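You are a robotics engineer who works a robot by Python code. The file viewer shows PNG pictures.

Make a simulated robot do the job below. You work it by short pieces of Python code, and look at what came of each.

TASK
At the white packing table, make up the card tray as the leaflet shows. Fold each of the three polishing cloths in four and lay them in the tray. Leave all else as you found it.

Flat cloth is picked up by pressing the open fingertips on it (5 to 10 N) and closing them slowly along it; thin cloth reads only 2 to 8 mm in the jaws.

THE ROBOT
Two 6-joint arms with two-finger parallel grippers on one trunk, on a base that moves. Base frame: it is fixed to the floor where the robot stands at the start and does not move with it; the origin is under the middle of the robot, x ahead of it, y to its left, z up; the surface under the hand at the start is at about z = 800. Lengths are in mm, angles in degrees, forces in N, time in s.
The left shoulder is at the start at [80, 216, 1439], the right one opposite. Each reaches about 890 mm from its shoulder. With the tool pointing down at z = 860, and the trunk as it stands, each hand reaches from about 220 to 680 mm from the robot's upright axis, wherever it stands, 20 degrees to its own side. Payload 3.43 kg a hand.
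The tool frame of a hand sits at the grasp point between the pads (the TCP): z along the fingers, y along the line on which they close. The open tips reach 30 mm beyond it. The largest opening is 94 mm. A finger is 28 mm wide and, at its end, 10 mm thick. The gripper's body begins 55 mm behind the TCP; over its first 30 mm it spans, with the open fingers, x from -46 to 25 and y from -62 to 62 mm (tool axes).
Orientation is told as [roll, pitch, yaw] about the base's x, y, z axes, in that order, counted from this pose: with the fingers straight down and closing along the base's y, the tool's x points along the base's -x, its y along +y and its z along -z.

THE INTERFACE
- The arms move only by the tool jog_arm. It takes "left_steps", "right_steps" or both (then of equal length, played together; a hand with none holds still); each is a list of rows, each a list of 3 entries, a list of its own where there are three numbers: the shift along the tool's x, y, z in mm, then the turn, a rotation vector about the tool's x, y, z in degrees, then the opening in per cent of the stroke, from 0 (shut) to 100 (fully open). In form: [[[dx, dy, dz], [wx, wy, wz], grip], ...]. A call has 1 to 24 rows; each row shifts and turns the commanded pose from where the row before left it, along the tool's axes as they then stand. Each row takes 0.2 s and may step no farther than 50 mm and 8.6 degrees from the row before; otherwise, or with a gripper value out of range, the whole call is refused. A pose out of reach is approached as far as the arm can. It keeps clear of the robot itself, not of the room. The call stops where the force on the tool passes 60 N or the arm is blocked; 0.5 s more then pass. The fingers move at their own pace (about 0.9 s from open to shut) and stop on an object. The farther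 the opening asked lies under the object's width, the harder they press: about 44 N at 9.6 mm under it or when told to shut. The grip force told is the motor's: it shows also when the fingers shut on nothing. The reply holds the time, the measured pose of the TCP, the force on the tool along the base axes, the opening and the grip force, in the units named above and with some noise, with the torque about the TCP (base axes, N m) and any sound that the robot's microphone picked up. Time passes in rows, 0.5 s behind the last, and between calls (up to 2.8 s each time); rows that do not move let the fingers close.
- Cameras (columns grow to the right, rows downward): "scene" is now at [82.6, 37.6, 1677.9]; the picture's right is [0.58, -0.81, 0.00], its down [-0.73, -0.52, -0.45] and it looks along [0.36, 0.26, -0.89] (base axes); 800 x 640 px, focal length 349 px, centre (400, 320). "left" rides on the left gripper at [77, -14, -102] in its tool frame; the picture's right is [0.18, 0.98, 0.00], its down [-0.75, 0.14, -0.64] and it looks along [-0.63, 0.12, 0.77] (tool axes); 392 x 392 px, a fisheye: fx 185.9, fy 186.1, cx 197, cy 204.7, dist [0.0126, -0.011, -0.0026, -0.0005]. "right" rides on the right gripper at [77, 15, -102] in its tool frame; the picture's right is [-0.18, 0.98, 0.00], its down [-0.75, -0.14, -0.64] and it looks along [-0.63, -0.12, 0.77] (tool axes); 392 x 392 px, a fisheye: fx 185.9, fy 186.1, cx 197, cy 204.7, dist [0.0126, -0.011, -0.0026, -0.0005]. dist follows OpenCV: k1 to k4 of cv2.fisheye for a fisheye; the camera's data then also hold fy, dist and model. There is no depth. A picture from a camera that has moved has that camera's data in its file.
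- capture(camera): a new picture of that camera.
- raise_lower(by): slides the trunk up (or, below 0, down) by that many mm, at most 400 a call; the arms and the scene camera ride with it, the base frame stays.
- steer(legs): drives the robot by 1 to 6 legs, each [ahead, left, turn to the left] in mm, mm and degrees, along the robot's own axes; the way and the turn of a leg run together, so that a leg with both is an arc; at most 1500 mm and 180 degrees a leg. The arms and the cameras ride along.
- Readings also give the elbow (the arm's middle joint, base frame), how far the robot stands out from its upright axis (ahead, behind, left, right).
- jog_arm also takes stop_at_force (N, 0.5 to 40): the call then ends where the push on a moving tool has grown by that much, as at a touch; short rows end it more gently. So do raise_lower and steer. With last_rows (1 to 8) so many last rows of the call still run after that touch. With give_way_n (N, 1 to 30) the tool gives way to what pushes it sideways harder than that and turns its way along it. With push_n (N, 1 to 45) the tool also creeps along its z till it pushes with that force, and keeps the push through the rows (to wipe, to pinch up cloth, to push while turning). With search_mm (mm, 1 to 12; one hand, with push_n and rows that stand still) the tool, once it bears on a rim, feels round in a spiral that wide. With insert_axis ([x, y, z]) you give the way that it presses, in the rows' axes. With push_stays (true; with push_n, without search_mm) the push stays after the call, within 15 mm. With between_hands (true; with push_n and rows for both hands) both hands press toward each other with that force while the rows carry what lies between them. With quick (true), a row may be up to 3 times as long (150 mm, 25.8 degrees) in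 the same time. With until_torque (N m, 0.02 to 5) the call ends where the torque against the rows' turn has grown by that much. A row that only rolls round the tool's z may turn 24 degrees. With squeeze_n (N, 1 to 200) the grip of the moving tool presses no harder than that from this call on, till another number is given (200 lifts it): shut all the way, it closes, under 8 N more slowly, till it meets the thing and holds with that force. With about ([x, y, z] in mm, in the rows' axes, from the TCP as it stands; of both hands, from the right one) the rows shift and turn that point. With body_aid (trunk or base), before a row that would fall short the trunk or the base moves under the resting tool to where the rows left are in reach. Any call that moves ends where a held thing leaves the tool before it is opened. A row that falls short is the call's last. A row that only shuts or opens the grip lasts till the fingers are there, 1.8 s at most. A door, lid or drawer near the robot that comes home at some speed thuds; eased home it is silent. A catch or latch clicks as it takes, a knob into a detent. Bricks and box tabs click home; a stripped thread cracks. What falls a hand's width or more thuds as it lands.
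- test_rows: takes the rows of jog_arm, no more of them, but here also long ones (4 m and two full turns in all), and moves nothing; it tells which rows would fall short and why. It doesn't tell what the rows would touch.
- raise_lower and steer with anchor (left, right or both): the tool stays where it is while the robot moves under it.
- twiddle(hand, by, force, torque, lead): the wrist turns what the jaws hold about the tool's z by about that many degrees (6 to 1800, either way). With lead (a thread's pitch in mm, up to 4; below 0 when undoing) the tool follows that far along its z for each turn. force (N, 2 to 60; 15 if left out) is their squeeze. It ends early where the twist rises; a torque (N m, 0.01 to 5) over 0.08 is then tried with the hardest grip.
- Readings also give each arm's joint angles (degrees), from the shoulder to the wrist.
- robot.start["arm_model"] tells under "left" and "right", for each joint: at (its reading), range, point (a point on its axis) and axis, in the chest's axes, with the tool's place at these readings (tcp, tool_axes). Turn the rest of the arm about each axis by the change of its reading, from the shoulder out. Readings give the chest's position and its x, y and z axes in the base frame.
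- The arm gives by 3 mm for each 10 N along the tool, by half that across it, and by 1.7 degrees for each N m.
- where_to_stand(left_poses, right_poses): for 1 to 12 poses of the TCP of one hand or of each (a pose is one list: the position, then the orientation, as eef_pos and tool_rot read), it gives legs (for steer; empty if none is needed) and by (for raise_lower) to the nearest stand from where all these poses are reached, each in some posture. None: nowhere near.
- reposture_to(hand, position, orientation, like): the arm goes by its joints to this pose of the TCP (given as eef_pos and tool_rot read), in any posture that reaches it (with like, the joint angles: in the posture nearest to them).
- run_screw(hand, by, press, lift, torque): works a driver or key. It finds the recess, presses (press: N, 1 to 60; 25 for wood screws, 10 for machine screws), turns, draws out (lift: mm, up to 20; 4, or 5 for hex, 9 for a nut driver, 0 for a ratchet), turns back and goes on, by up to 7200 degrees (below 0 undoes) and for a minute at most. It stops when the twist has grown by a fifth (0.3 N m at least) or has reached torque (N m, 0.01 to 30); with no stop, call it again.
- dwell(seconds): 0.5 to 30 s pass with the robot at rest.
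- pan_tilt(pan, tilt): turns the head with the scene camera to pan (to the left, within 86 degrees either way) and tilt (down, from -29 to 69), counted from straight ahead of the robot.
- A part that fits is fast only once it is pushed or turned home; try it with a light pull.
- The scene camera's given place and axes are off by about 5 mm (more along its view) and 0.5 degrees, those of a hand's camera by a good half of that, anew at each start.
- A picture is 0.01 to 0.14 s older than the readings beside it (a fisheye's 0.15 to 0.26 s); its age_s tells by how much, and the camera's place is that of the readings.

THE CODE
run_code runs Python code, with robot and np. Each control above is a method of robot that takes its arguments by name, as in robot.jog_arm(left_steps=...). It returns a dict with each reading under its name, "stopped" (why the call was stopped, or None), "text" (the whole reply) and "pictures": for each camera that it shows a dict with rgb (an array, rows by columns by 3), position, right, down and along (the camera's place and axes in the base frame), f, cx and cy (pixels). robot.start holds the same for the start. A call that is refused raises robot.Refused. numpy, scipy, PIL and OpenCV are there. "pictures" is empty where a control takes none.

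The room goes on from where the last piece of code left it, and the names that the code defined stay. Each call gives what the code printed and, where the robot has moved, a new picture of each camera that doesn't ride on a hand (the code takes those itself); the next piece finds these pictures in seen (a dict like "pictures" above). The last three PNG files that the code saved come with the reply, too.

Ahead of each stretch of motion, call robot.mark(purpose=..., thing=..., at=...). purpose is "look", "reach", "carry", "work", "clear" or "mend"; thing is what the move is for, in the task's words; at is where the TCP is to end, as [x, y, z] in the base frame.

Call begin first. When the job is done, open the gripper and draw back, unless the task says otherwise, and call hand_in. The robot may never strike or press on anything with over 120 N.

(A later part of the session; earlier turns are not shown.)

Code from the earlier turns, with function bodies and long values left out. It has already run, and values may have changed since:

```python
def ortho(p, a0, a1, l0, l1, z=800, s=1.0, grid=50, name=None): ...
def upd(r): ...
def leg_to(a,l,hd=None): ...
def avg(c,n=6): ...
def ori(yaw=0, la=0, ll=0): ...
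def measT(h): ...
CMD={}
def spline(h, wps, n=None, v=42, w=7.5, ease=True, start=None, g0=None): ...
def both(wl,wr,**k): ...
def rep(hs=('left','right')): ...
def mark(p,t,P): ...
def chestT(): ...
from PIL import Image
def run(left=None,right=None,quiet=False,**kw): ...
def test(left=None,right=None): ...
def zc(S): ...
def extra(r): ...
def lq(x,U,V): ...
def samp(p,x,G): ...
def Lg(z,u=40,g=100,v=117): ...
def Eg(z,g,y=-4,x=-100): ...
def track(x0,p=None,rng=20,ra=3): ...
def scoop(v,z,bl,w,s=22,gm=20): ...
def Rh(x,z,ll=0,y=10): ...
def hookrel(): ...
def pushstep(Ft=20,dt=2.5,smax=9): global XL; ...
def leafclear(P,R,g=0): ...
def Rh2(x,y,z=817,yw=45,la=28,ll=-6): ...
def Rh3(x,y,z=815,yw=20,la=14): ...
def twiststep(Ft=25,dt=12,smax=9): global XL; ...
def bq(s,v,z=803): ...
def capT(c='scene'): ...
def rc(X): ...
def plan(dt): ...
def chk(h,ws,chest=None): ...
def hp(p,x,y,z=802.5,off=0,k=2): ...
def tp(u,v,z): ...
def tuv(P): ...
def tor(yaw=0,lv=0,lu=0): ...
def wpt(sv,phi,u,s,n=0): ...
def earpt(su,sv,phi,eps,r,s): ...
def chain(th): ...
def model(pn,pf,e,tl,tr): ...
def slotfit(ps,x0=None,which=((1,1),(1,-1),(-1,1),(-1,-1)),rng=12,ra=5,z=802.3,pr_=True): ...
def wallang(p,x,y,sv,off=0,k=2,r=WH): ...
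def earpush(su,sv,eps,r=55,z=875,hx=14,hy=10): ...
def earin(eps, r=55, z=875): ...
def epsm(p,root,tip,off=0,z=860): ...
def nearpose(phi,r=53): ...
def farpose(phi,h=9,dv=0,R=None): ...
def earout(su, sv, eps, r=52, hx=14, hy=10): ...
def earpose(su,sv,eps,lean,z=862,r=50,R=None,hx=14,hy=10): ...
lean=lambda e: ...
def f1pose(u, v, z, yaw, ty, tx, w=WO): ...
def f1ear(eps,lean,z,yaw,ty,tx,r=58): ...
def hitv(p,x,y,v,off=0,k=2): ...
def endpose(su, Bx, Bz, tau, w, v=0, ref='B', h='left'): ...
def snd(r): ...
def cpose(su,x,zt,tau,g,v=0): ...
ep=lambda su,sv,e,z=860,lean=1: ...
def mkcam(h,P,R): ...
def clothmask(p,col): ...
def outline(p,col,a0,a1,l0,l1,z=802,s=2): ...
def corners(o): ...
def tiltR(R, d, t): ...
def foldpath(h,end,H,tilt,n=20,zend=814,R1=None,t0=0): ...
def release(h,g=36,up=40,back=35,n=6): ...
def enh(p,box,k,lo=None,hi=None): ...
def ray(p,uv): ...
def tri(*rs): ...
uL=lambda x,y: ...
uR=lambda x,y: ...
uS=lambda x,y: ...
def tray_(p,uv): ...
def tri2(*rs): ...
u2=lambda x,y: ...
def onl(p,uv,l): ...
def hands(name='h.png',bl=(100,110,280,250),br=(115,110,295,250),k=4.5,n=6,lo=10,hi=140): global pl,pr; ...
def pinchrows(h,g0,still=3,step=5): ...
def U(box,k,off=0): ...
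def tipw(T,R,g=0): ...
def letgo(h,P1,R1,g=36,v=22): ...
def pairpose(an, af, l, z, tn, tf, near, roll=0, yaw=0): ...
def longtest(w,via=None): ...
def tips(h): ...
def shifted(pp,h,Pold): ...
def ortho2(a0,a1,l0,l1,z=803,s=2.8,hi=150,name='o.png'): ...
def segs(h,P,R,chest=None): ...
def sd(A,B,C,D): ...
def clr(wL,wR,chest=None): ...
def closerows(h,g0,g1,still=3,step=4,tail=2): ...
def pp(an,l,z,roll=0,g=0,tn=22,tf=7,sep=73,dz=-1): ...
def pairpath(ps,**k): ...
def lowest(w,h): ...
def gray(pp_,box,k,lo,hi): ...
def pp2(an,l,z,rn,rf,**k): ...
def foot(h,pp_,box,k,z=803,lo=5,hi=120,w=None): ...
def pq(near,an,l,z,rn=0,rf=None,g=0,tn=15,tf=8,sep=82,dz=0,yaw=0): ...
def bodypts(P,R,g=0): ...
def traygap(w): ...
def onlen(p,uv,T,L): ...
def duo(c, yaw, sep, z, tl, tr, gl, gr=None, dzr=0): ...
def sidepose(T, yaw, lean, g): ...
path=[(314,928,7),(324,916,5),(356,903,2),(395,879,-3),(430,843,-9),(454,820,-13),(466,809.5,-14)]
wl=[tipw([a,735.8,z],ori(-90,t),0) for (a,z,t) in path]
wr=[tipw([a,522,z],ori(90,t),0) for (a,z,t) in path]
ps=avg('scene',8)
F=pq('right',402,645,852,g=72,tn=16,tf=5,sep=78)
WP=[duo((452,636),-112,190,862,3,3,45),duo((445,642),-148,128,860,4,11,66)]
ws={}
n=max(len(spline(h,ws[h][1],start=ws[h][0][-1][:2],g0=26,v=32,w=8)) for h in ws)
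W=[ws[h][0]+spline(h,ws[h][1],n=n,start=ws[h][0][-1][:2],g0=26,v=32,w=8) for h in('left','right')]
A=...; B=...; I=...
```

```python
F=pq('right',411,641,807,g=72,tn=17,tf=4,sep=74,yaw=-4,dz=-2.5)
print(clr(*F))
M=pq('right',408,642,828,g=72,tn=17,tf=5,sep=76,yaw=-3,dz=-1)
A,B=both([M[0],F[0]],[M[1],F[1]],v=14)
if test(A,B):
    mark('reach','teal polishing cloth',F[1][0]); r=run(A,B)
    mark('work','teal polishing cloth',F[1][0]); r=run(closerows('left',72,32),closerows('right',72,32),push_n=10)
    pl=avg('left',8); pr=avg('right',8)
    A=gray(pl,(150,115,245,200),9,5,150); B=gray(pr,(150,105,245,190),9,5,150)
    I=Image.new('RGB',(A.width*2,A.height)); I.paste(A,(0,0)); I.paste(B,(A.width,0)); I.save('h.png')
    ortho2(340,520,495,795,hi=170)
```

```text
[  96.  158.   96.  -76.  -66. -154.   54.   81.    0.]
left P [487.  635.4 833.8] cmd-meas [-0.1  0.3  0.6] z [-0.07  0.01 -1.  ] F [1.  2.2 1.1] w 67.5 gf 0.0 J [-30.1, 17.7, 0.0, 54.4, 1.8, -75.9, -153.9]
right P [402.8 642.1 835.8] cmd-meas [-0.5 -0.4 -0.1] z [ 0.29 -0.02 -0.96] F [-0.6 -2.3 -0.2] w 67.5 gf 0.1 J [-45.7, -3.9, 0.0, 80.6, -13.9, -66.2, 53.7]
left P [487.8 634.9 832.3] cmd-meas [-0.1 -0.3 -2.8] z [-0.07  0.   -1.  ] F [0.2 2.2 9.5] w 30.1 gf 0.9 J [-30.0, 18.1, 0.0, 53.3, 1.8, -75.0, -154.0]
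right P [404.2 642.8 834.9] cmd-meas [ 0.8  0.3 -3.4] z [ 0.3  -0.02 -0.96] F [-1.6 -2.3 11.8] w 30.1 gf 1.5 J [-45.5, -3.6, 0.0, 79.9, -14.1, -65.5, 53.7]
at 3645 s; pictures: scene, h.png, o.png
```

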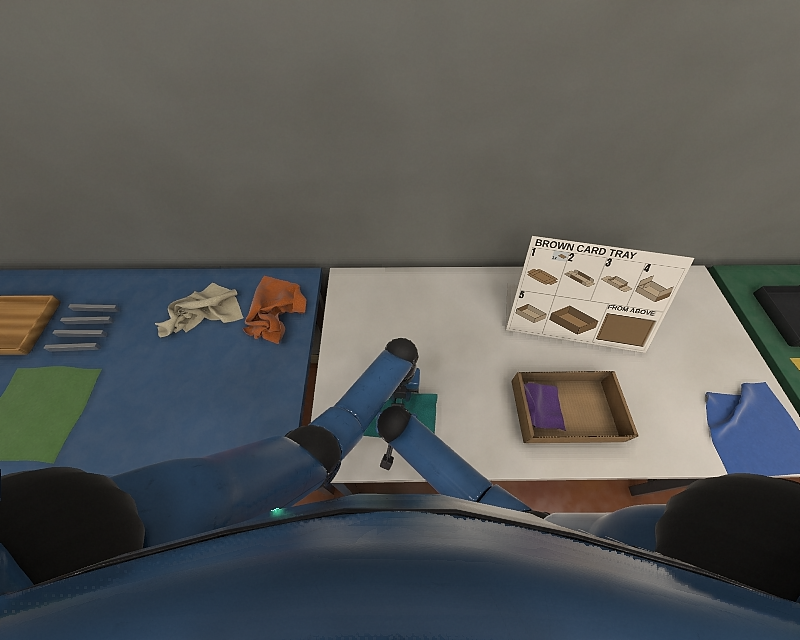

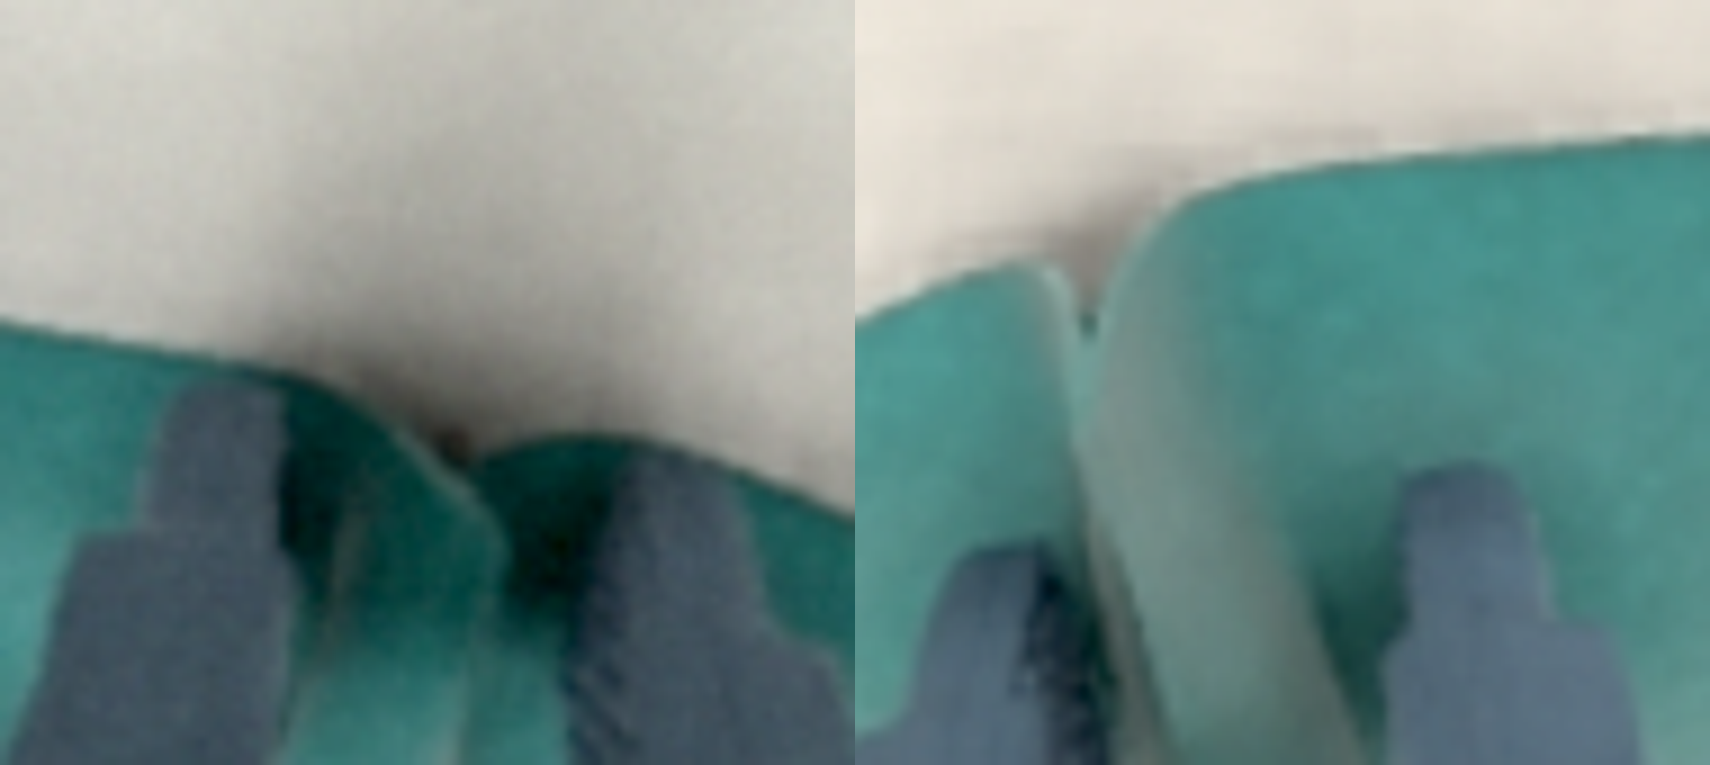

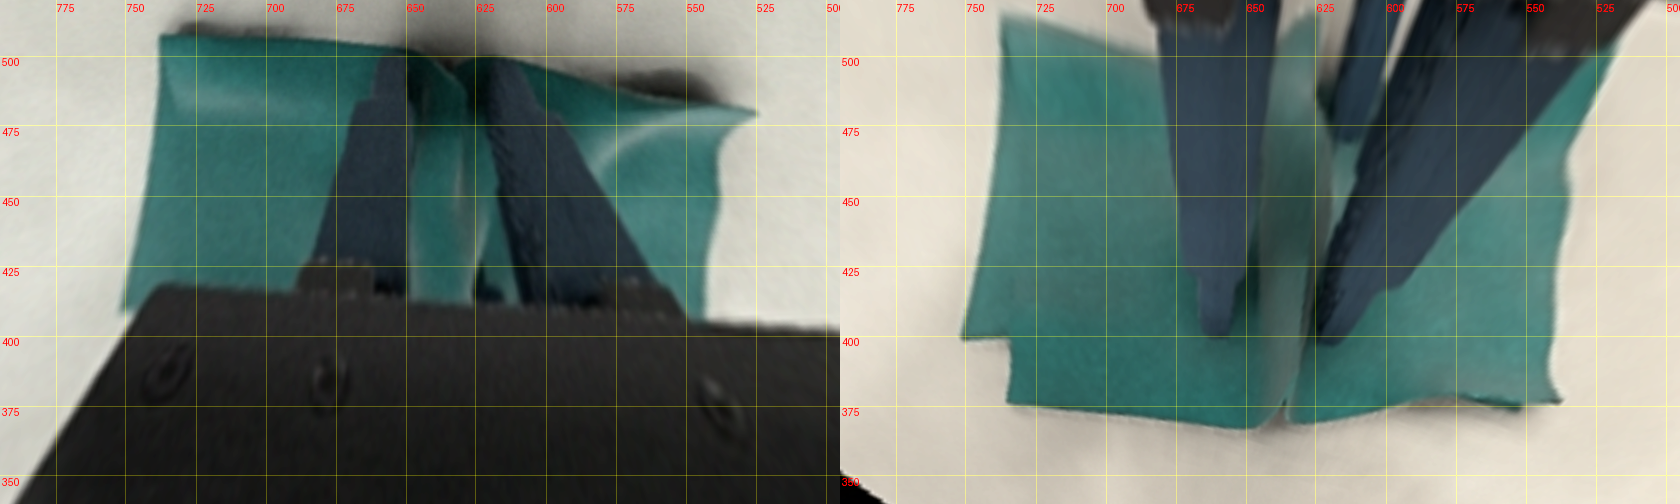

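```python
r=run(closerows('left',32,0,still=1,tail=4),closerows('right',32,0,still=1,tail=4),push_n=11)
pl=avg('left',8); pr=avg('right',8)
A=gray(pl,(150,115,245,200),9,5,150); B=gray(pr,(150,105,245,190),9,5,150)
I=Image.new('RGB',(A.width*2,A.height)); I.paste(A,(0,0)); I.paste(B,(A.width,0)); I.save('h.png')
ortho2(340,520,495,795,hi=170); print(tips('left'),tips('right'))
```

```text
left P [487.4 634.5 832.3] cmd-meas [-0.2 -0.3 -3.5] z [-0.06  0.   -1.  ] F [ 0.5  2.2 11.7] w 3.1 gf 43.7 J [-30.1, 17.8, 0.0, 53.7, 1.8, -74.7, -154.0]
right P [404.6 642.1 834.8] cmd-meas [ 0.5  0.4 -3.2] z [ 0.29 -0.02 -0.96] F [ 0.1 -2.8 11.3] w 5.9 gf 33.9 J [-45.2, -3.5, 0.0, 79.8, -13.8, -65.6, 53.4]
[485.39391384 634.16688238 798.84818261] [413.8480272  641.89978819 802.87586235]
at 3658 s; pictures: scene, h.png, o.png
```

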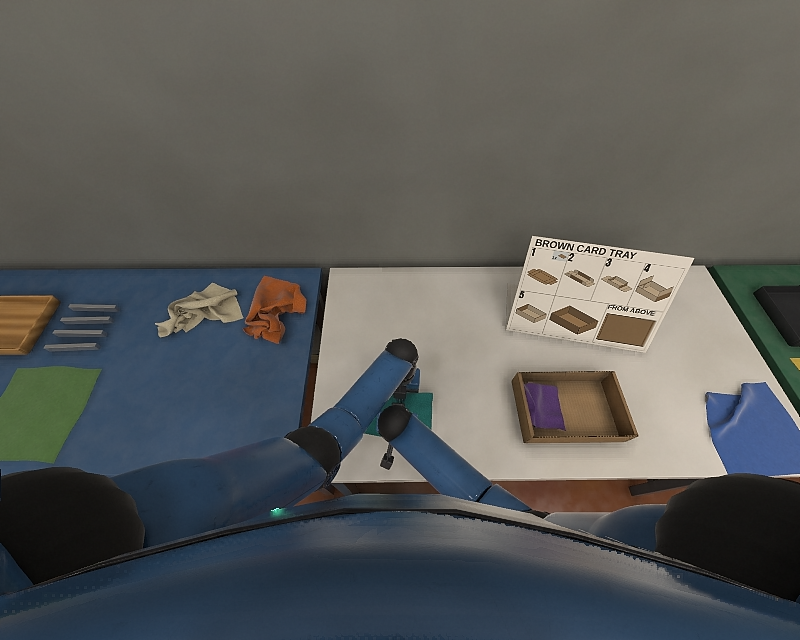

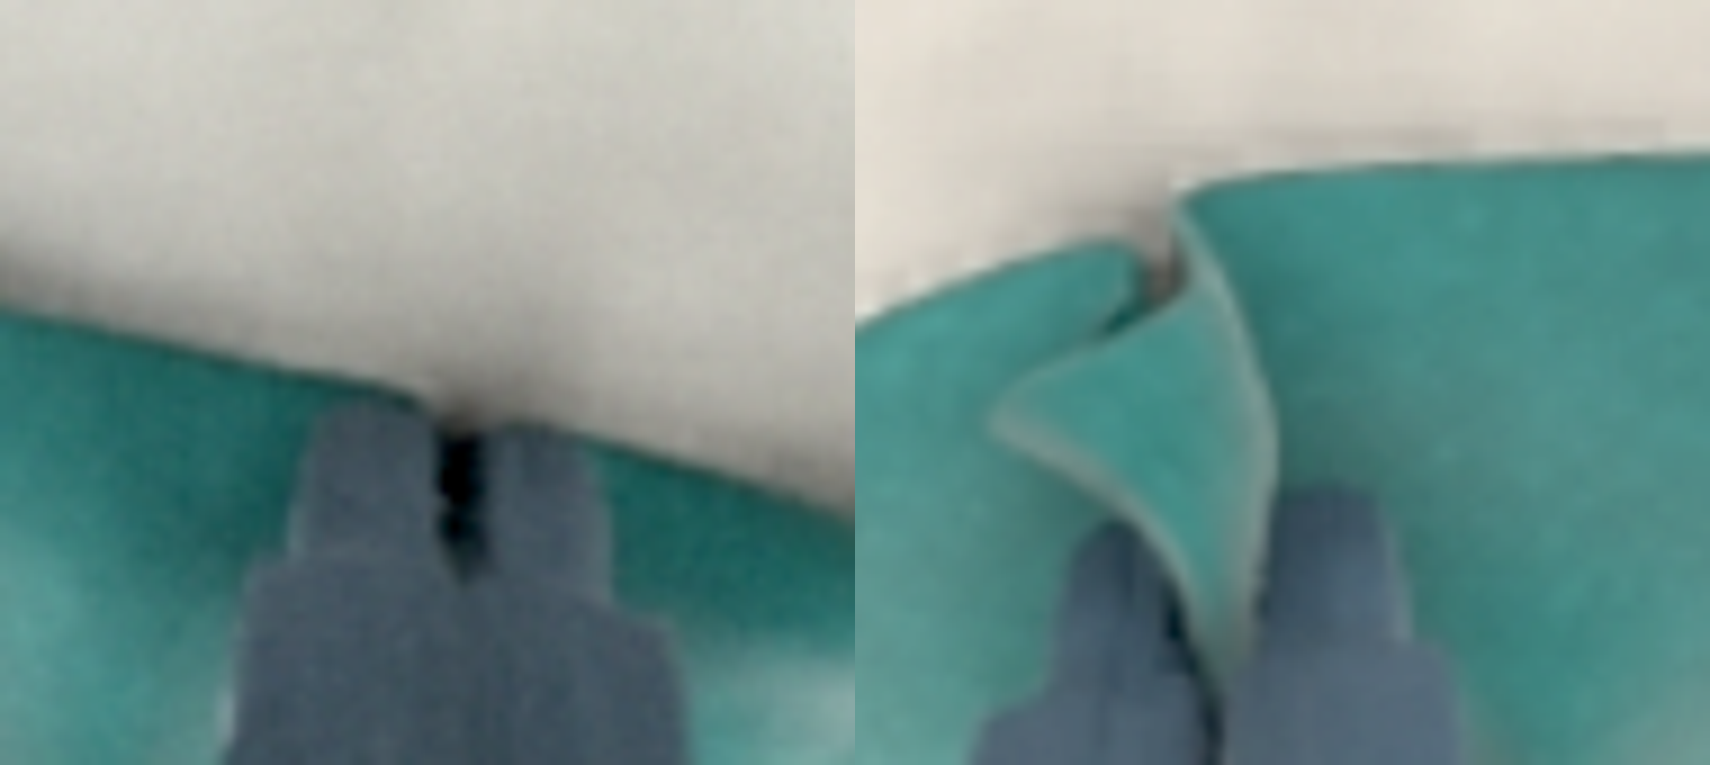

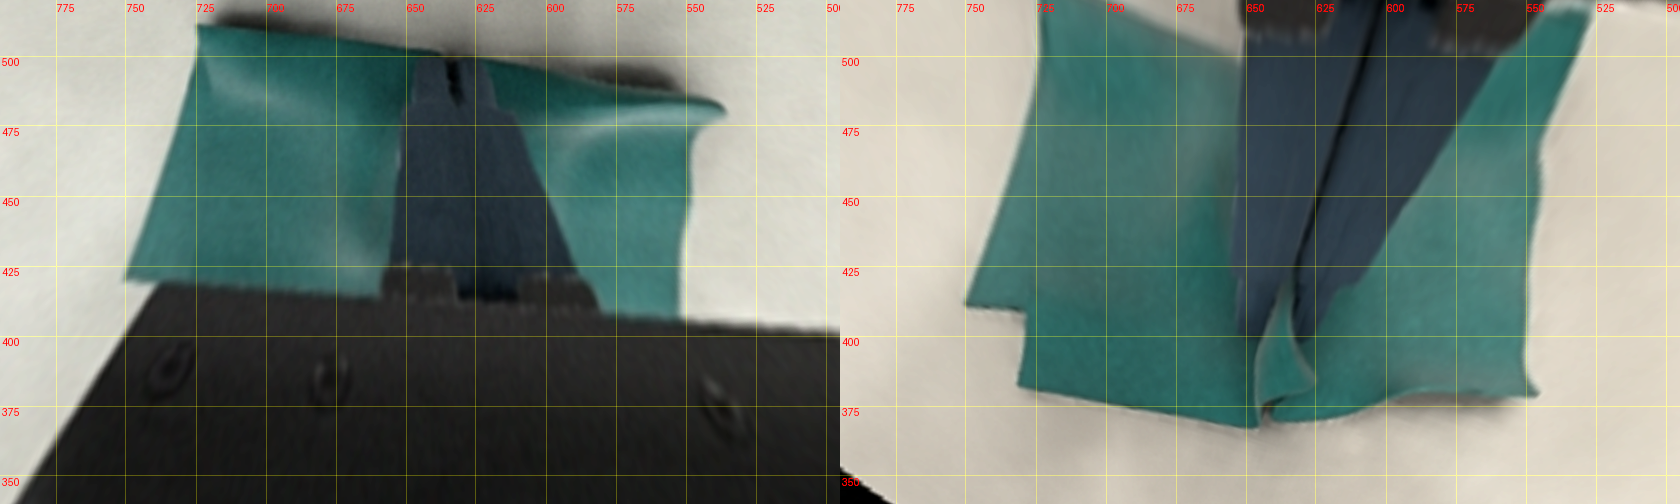

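```python
K=[pq('right',413.5,642,813,tn=17,tf=4,sep=72.5,yaw=-6,dz=-3),pq('right',413,642,865,tn=19,tf=5,sep=72.5,yaw=-4,dz=-2.5),pq('right',412,638,930,tn=22,tf=7,sep=72.5,yaw=-1,dz=-2),pq('right',412,634,984,tn=23.5,tf=7,sep=72.5,yaw=0,dz=-2)]
# keep each hand's own yaw as pinched (-4) in the first pose
K[0]=tuple((K[0][i][0],CMD[h][1],0) for i,h in enumerate(('left','right')))
print([clr(*k)[[0,1,2,3,8]] for k in K])
A,B=pairpath(K,v=18)
if test(A,B):
    mark('work','teal polishing cloth',K[-1][1][0]); r=run(A,B)
    hands('h.png',bl=(90,60,310,240),br=(90,60,310,240),k=3.8,lo=5,hi=170)
```

```text
[array([ 92., 155.,  92., -76.,   0.]), array([ 85., 168.,  85., -89.,   0.]), array([  91.,  186.,   91., -102.,    0.]), array([  97.,  191.,   92., -112.,    0.])]
left P [ 488.5  634.7 1011. ] cmd-meas [-0.3 -0.7  0.8] z [-0.13  0.01 -0.99] F [-0.1  2.2  0.9] w 3.1 gf 43.7 J [-29.4, 15.3, 0.0, 90.1, 3.6, -112.0, -149.4]
right P [ 399.2  632.6 1008.8] cmd-meas [0.8 1.4 2.7] z [ 0.4  -0.   -0.92] F [ 0.6 -1.9 -2. ] w 5.9 gf 34.6 J [-47.4, -10.4, 0.0, 117.0, -16.9, -90.3, 44.8]
at 3665 s; pictures: scene, h.png
```

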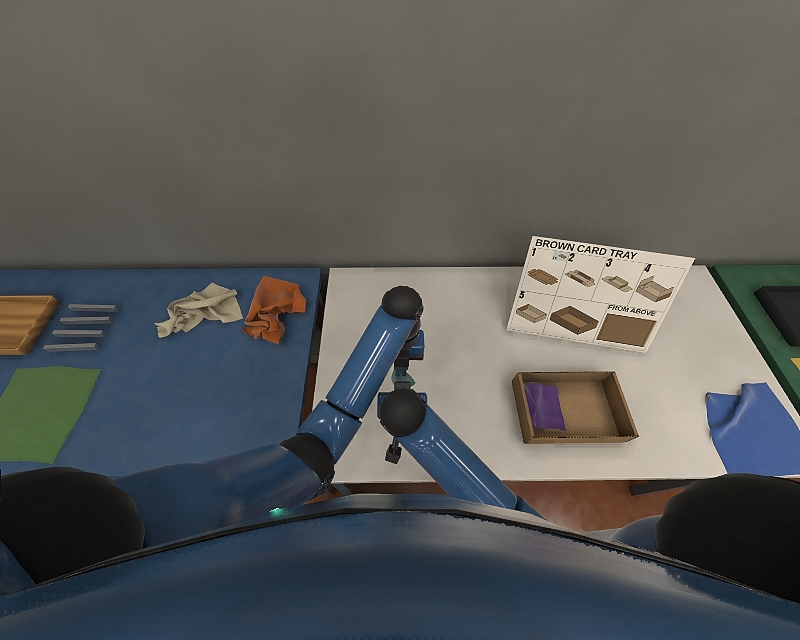

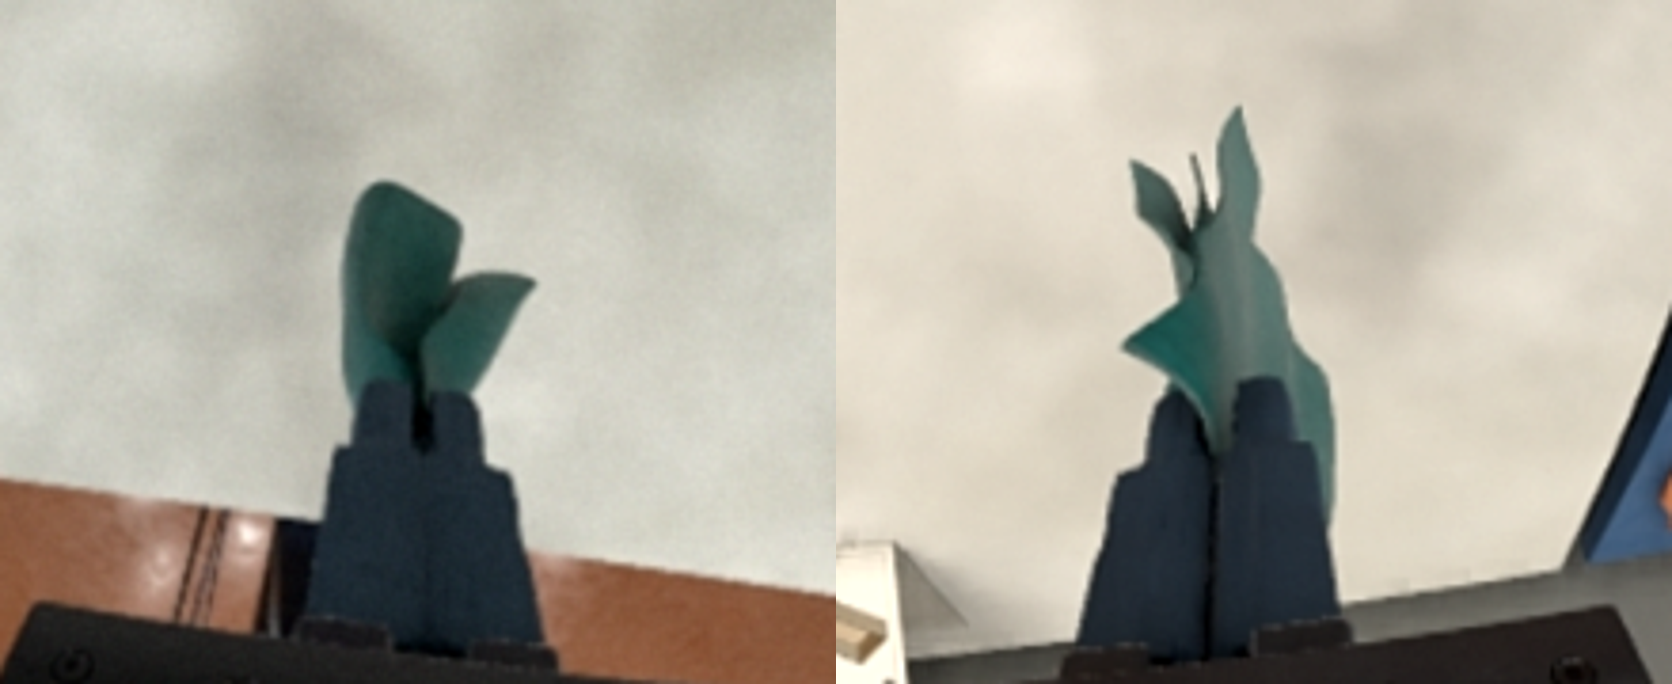

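```python
ul=U((90,60,310,240),3.8); ur=U((90,60,310,240),3.8,836)
TF=tips('left')+[13,0,0]; TN=tips('right')+[-35,0,-5]
print(tips('left'),tips('right'))
print('tubes',onlen(pl,ul(382,181),TF,92),onlen(pl,ul(460,228),TF,92),onlen(pl,ul(536,281),TF,92))
print('corners',onlen(pr,ur(1130,160),TN,95),onlen(pr,ur(1193,154),TN,95),onlen(pr,ur(1240,106),TN,92))
mark('carry','teal polishing cloth',CMD['right'][0]+[0,-478,0])
r=upd(robot.steer(legs=[leg_to(44,162)])); print(r['stopped'],extra(r))
for h in('left','right'): CMD[h]=measT(h)
rep(); print(chestT()[0],tips('left'),tips('right'))
hands('h.png',bl=(40,10,360,240),br=(40,10,360,240),k=2.7,lo=5,hi=170)
ortho2(320,570,20,340,z=864,s=2.6,hi=170)
```

```text
[484.5 634.  982. ] [412. 634. 984.]
tubes [512. 651. 893.] [501. 625. 891.] [491. 598. 897.]
corners [393. 610. 888.] [397. 628. 886.] [383. 644. 888.]
None []
left P [ 483.5  166.  1010.4] cmd-meas [0. 0. 0.] z [-0.13  0.01 -0.99] F [0.8 1.5 0.4] w 3.1 gf 44.1 J [-29.4, 15.4, 0.0, 89.9, 3.5, -111.9, -149.4]
right P [ 394.5  165.2 1009.1] cmd-meas [0. 0. 0.] z [ 0.4   0.   -0.92] F [ 0.1 -2.3 -2.3] w 5.9 gf 34.4 J [-47.4, -10.3, 0.0, 116.9, -16.9, -90.3, 44.8]
[  39.55035653  172.08189707 1505.3       ] [479.63123759 166.26600157 980.65099792] [406.34280238 165.23296438 981.54677642]
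at 3673 s; pictures: scene, h.png, o.png
```

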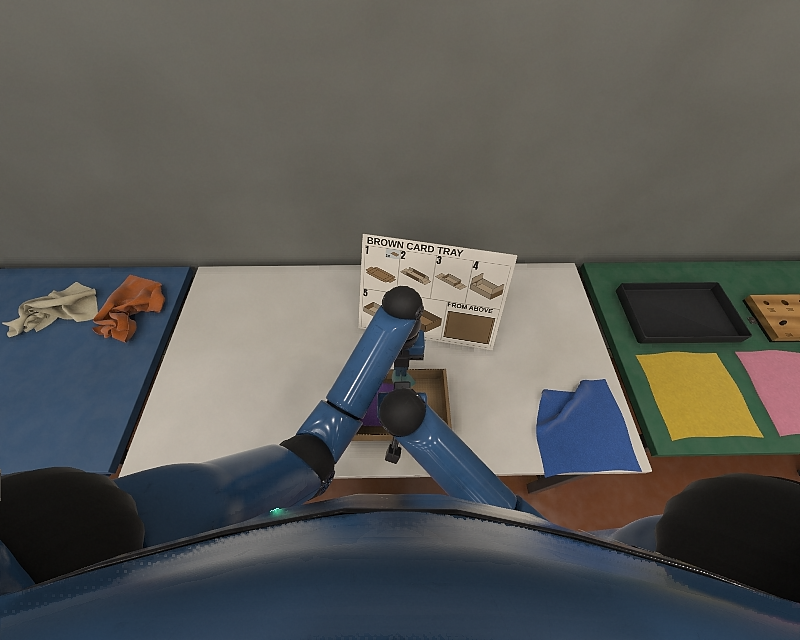

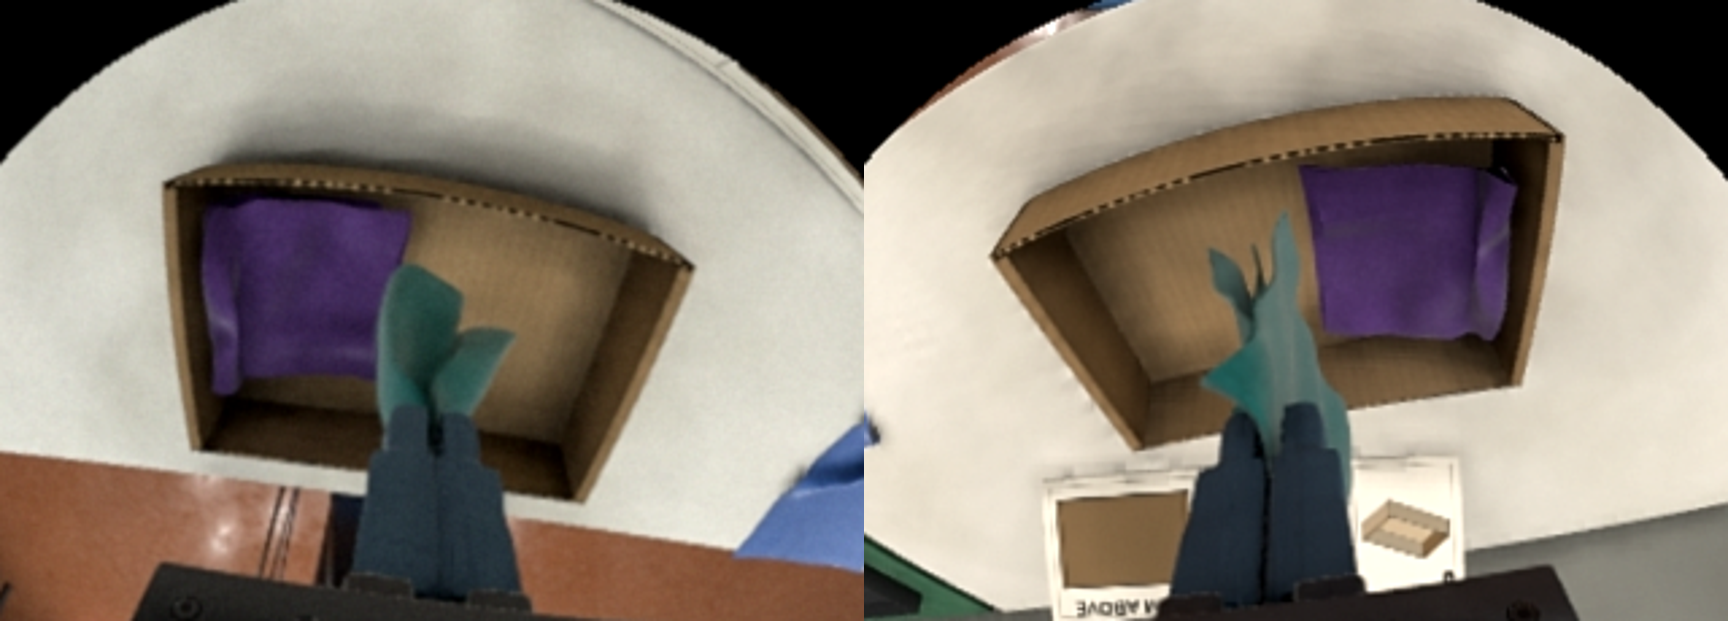

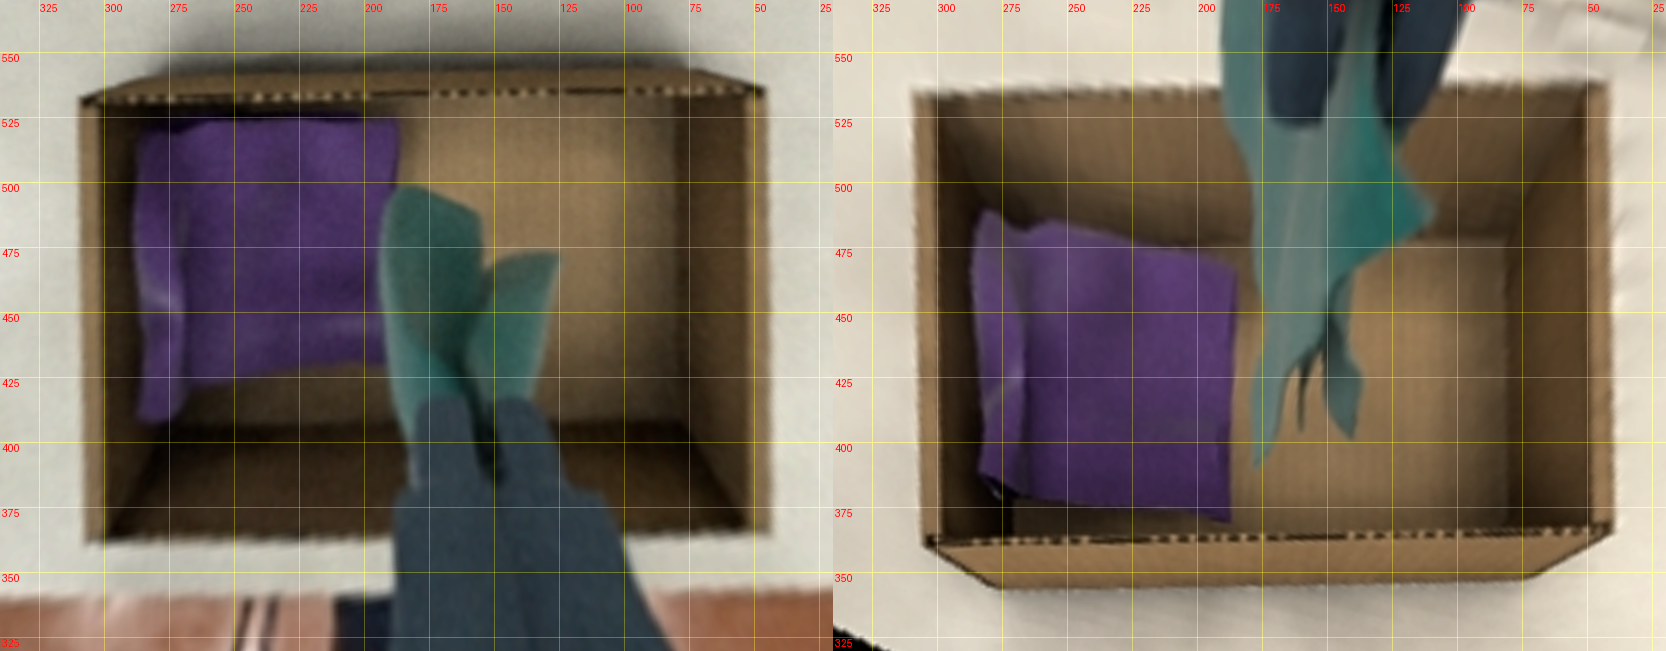

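```python
TRAY=[364,532,51,300]
def lay(near,an,L,sg,sep=72.5,dz=-2): return [pq(near,an,l,z,sg*rn,sg*rf,tn=tn,tf=tf,sep=sep,dz=dz) for l,z,rn,rf,tn,tf in L]
L1=[(196,972,14,15,23,7),(222,950,30,33,22,7),(232,926,44,48,21,6)]
L2=[(218,910,45,49,21,6),(192,897,42,46,20,6),(165,882,35,38,19,5),(143,862,25,27,18,5),(126,838,16,17,17,4),(116,820,9,9,17,4),(112,812,6,6,17,4)]
WP=lay('right',420,L1+L2,1)
for w in WP: print(clr(*w),traygap(w[0]),traygap(w[1]))
A,B=pairpath(WP[:3],v=20,w=6)
if test(A,B):
    mark('carry','teal polishing cloth',WP[-1][1][0]); r=run(A,B)
    hands('h.png',bl=(110,70,310,240),br=(90,60,290,230),k=4.2,lo=5,hi=150)
```

```text
[  96.  190.   89. -114.  -78. -150.   44.  115.    0.] 104.9 109.1
[ 101.  186.   94. -113.  -60. -146.   40.  110.    0.] 81.3 87.7
[ 118.  180.  115. -107.  -47. -137.   24.  101.    0.] 57.6 67.0
[ 140.  180.  139.  -97.  -46. -129.   17.   98.   10.] 43.7 52.0
[ 138.  176.  137.  -95.  -49. -128.   13.   98.   22.] 34.3 44.6
[ 135.  168.  135.  -89.  -53. -128.   14.   98.   16.] 27.1 41.9
[ 131.  164.  131.  -82.  -56. -131.   19.   97.    5.] 24.6 36.1
[ 120.  157.  120.  -79.  -58. -136.   24.   94.    0.] 23.3 28.0
[ 121.  157.  121.  -74.  -59. -140.   29.   90.    0.] 22.0 19.4
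[ 121.  157.  121.  -71.  -60. -141.   32.   88.    0.] 21.8 15.1
left P [495.9 212.2 943.9] cmd-meas [-0.2 -2.4  0.1] z [-0.1   0.74 -0.67] F [1.7 1.8 1.4] w 3.1 gf 44.0 J [-39.2, 32.8, 0.0, 37.8, -31.6, -107.5, -136.9]
right P [409.5 215.1 945.9] cmd-meas [-0.3 -2.6  0.2] z [ 0.36  0.65 -0.67] F [-0.8 -3.3 -1.3] w 5.9 gf 33.8 J [-30.0, -15.8, 0.0, 101.1, 31.9, -46.8, 24.0]
at 3676 s; pictures: scene, h.png
```

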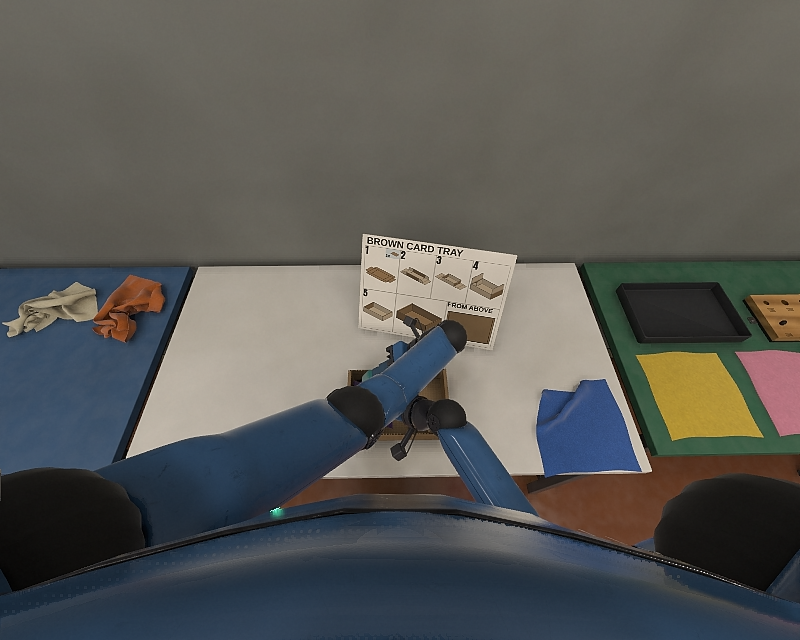

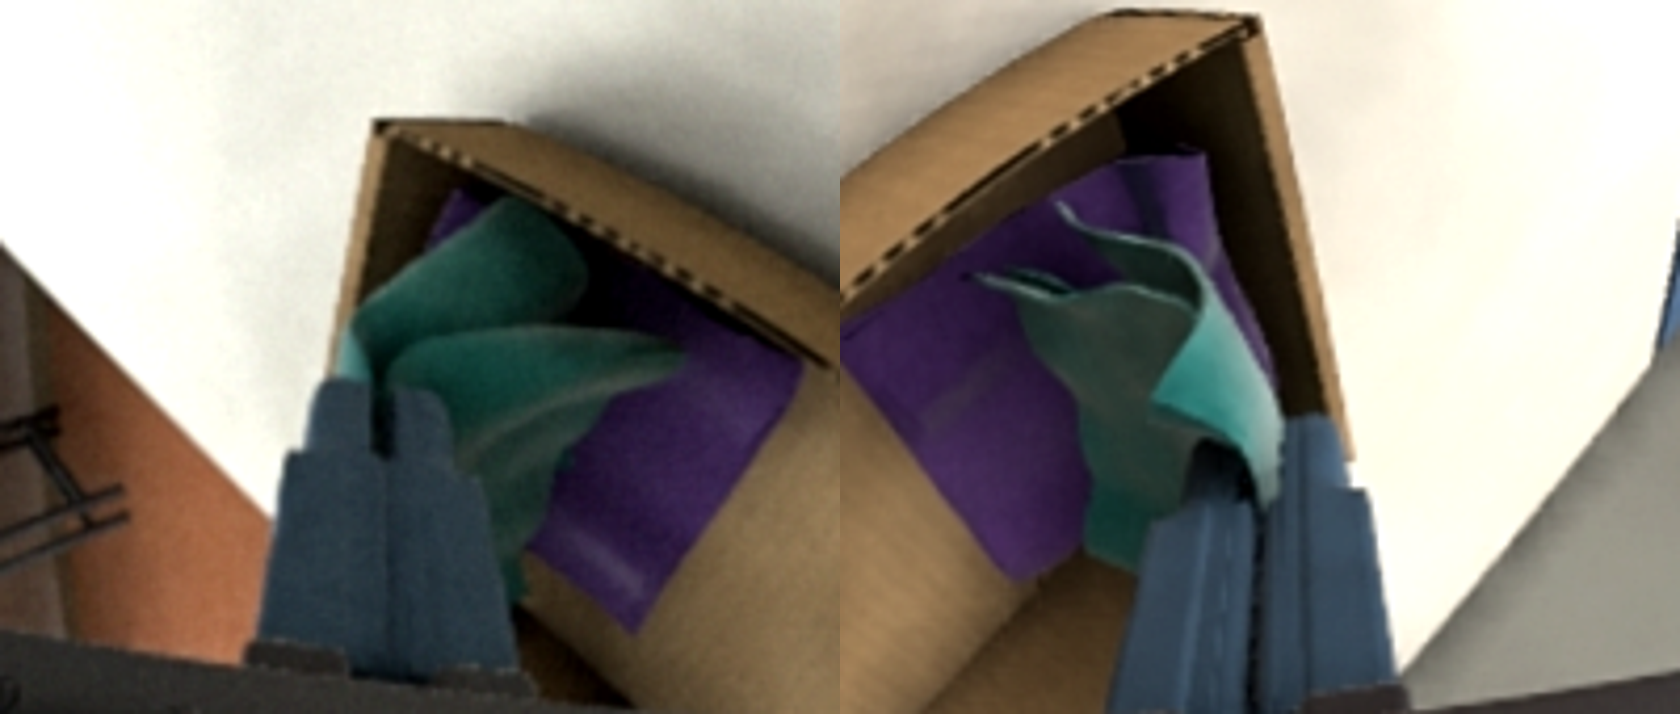

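```python
ul=U((110,70,310,240),4.2); ur=U((90,60,290,230),4.2,840)
TF=tips('left')+[13,0,0]; TN=tips('right')+[-30,0,-5]
print(tips('left'),tips('right'))
print('tubes',onlen(pl,ul(510,198),TF,92),onlen(pl,ul(588,280),TF,92),onlen(pl,ul(688,352),TF,88),onlen(pl,ul(600,420),TF+[-30,0,0],88))
print('corners',onlen(pr,ur(962,277),TN,90),onlen(pr,ur(1057,203),TN,90),onlen(pr,ur(1080,400),TN+[50,0,0],88))
print('tri',tri2(tray_(pl,ul(688,352)),tray_(pr,ur(1087,555))))
L2=[(218,914,42,45,21,6),(192,901,36,39,20,6),(165,885,29,31,19,5),(143,863,21,22,18,5),(126,838,14,14,17,4),(116,820,8,8,17,4),(112,812,6,6,17,4)]
WP=lay('right',420,L2,1)
for w in WP: print(clr(*w),traygap(w[0]),traygap(w[1]))
A,B=pairpath(WP,v=16,w=5); print(test(A,B))
```

```text
[492.5 232.  924. ] [420. 232. 926.]
tubes [522. 276. 845.] [508. 250. 834.] [508. 214. 838.] [474. 230. 836.]
corners [393. 225. 831.] [391. 255. 834.] [449. 236. 834.]
tri (array([505.3, 214.1, 831.7]), [2.2, 2.2])
[ 126.  179.  124. -103.  -48. -135.   21.  100.    0.] 47.4 58.4
[ 126.  176.  125.  -99.  -52. -134.   21.  101.    0.] 37.6 50.8
[ 122.  168.  122.  -95.  -56. -134.   21.  101.    0.] 28.6 44.1
[ 121.  164.  121.  -88.  -58. -136.   23.   98.    0.] 24.7 37.2
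[ 119.  157.  119.  -80.  -59. -138.   26.   94.    0.] 23.3 30.7
[ 120.  157.  120.  -74.  -60. -140.   30.   90.    0.] 22.0 20.6
[ 122.  157.  122.  -70.  -59. -141.   31.   88.    0.] 21.8 15.1
True
at 3676 s; pictures: scene
```

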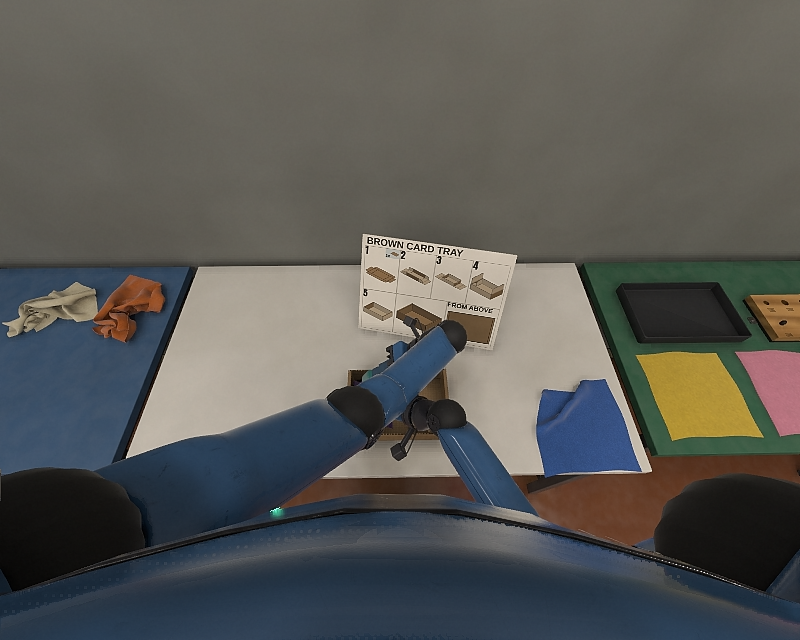

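```python
L2=[(225,914,44,46,21,6,5),(209,904,40,42,21,6,7),(187,894,34,36,20,6,6),(160,878,26,28,19,5,3),(135,857,18,19,18,5,0),(116,835,11,11,17,4,-2),(105,819,6,6,17,4,-2),(101,812.5,4,4,17,4,-2)]
WP=[pq('right',419,l,z,rn,rf,tn=tn,tf=tf,sep=72.5,dz=dz) for l,z,rn,rf,tn,tf,dz in L2]
print([(clr(*w)[[0,8]],traygap(w[0]),traygap(w[1])) for w in WP])
A,B=pairpath(WP,v=16,w=5); print(len(A))
if test(A,B):
    mark('carry','teal polishing cloth',WP[-1][1][0]); r=run(A,B)
    hands('h.png',bl=(50,60,330,240),br=(70,60,350,240),k=3.1,lo=5,hi=130)
    ortho2(340,560,40,320,z=808,s=2.9,hi=130)
```

```text
[(array([129.,   0.]), 53.8, 57.6), (array([131.,   0.]), 47.4, 51.4), (array([127.,   0.]), 39.3, 46.6), (array([121.,   0.]), 28.8, 40.7), (array([121.,   0.]), 25.6, 34.4), (array([118.,   0.]), 24.3, 29.3), (array([121.,   0.]), 23.0, 22.3), (array([122.,   0.]), 22.8, 18.7)]
12
left P [493.8 100.5 842.3] cmd-meas [-0.2 -1.5 -1.9] z [-0.07  0.07 -1.  ] F [0.7 1.8 6.2] w 3.1 gf 43.9 J [-37.6, 31.6, 0.0, 33.0, -0.6, -70.1, -141.5]
right P [409.8 100.8 841.1] cmd-meas [ 0.4 -1.8  0. ] z [ 0.29  0.06 -0.95] F [ 0.  -1.1  0.8] w 5.9 gf 33.0 J [-29.4, -11.4, 0.0, 88.6, -5.7, -60.7, 31.6]
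at 3679 s; pictures: scene, h.png, o.png
```

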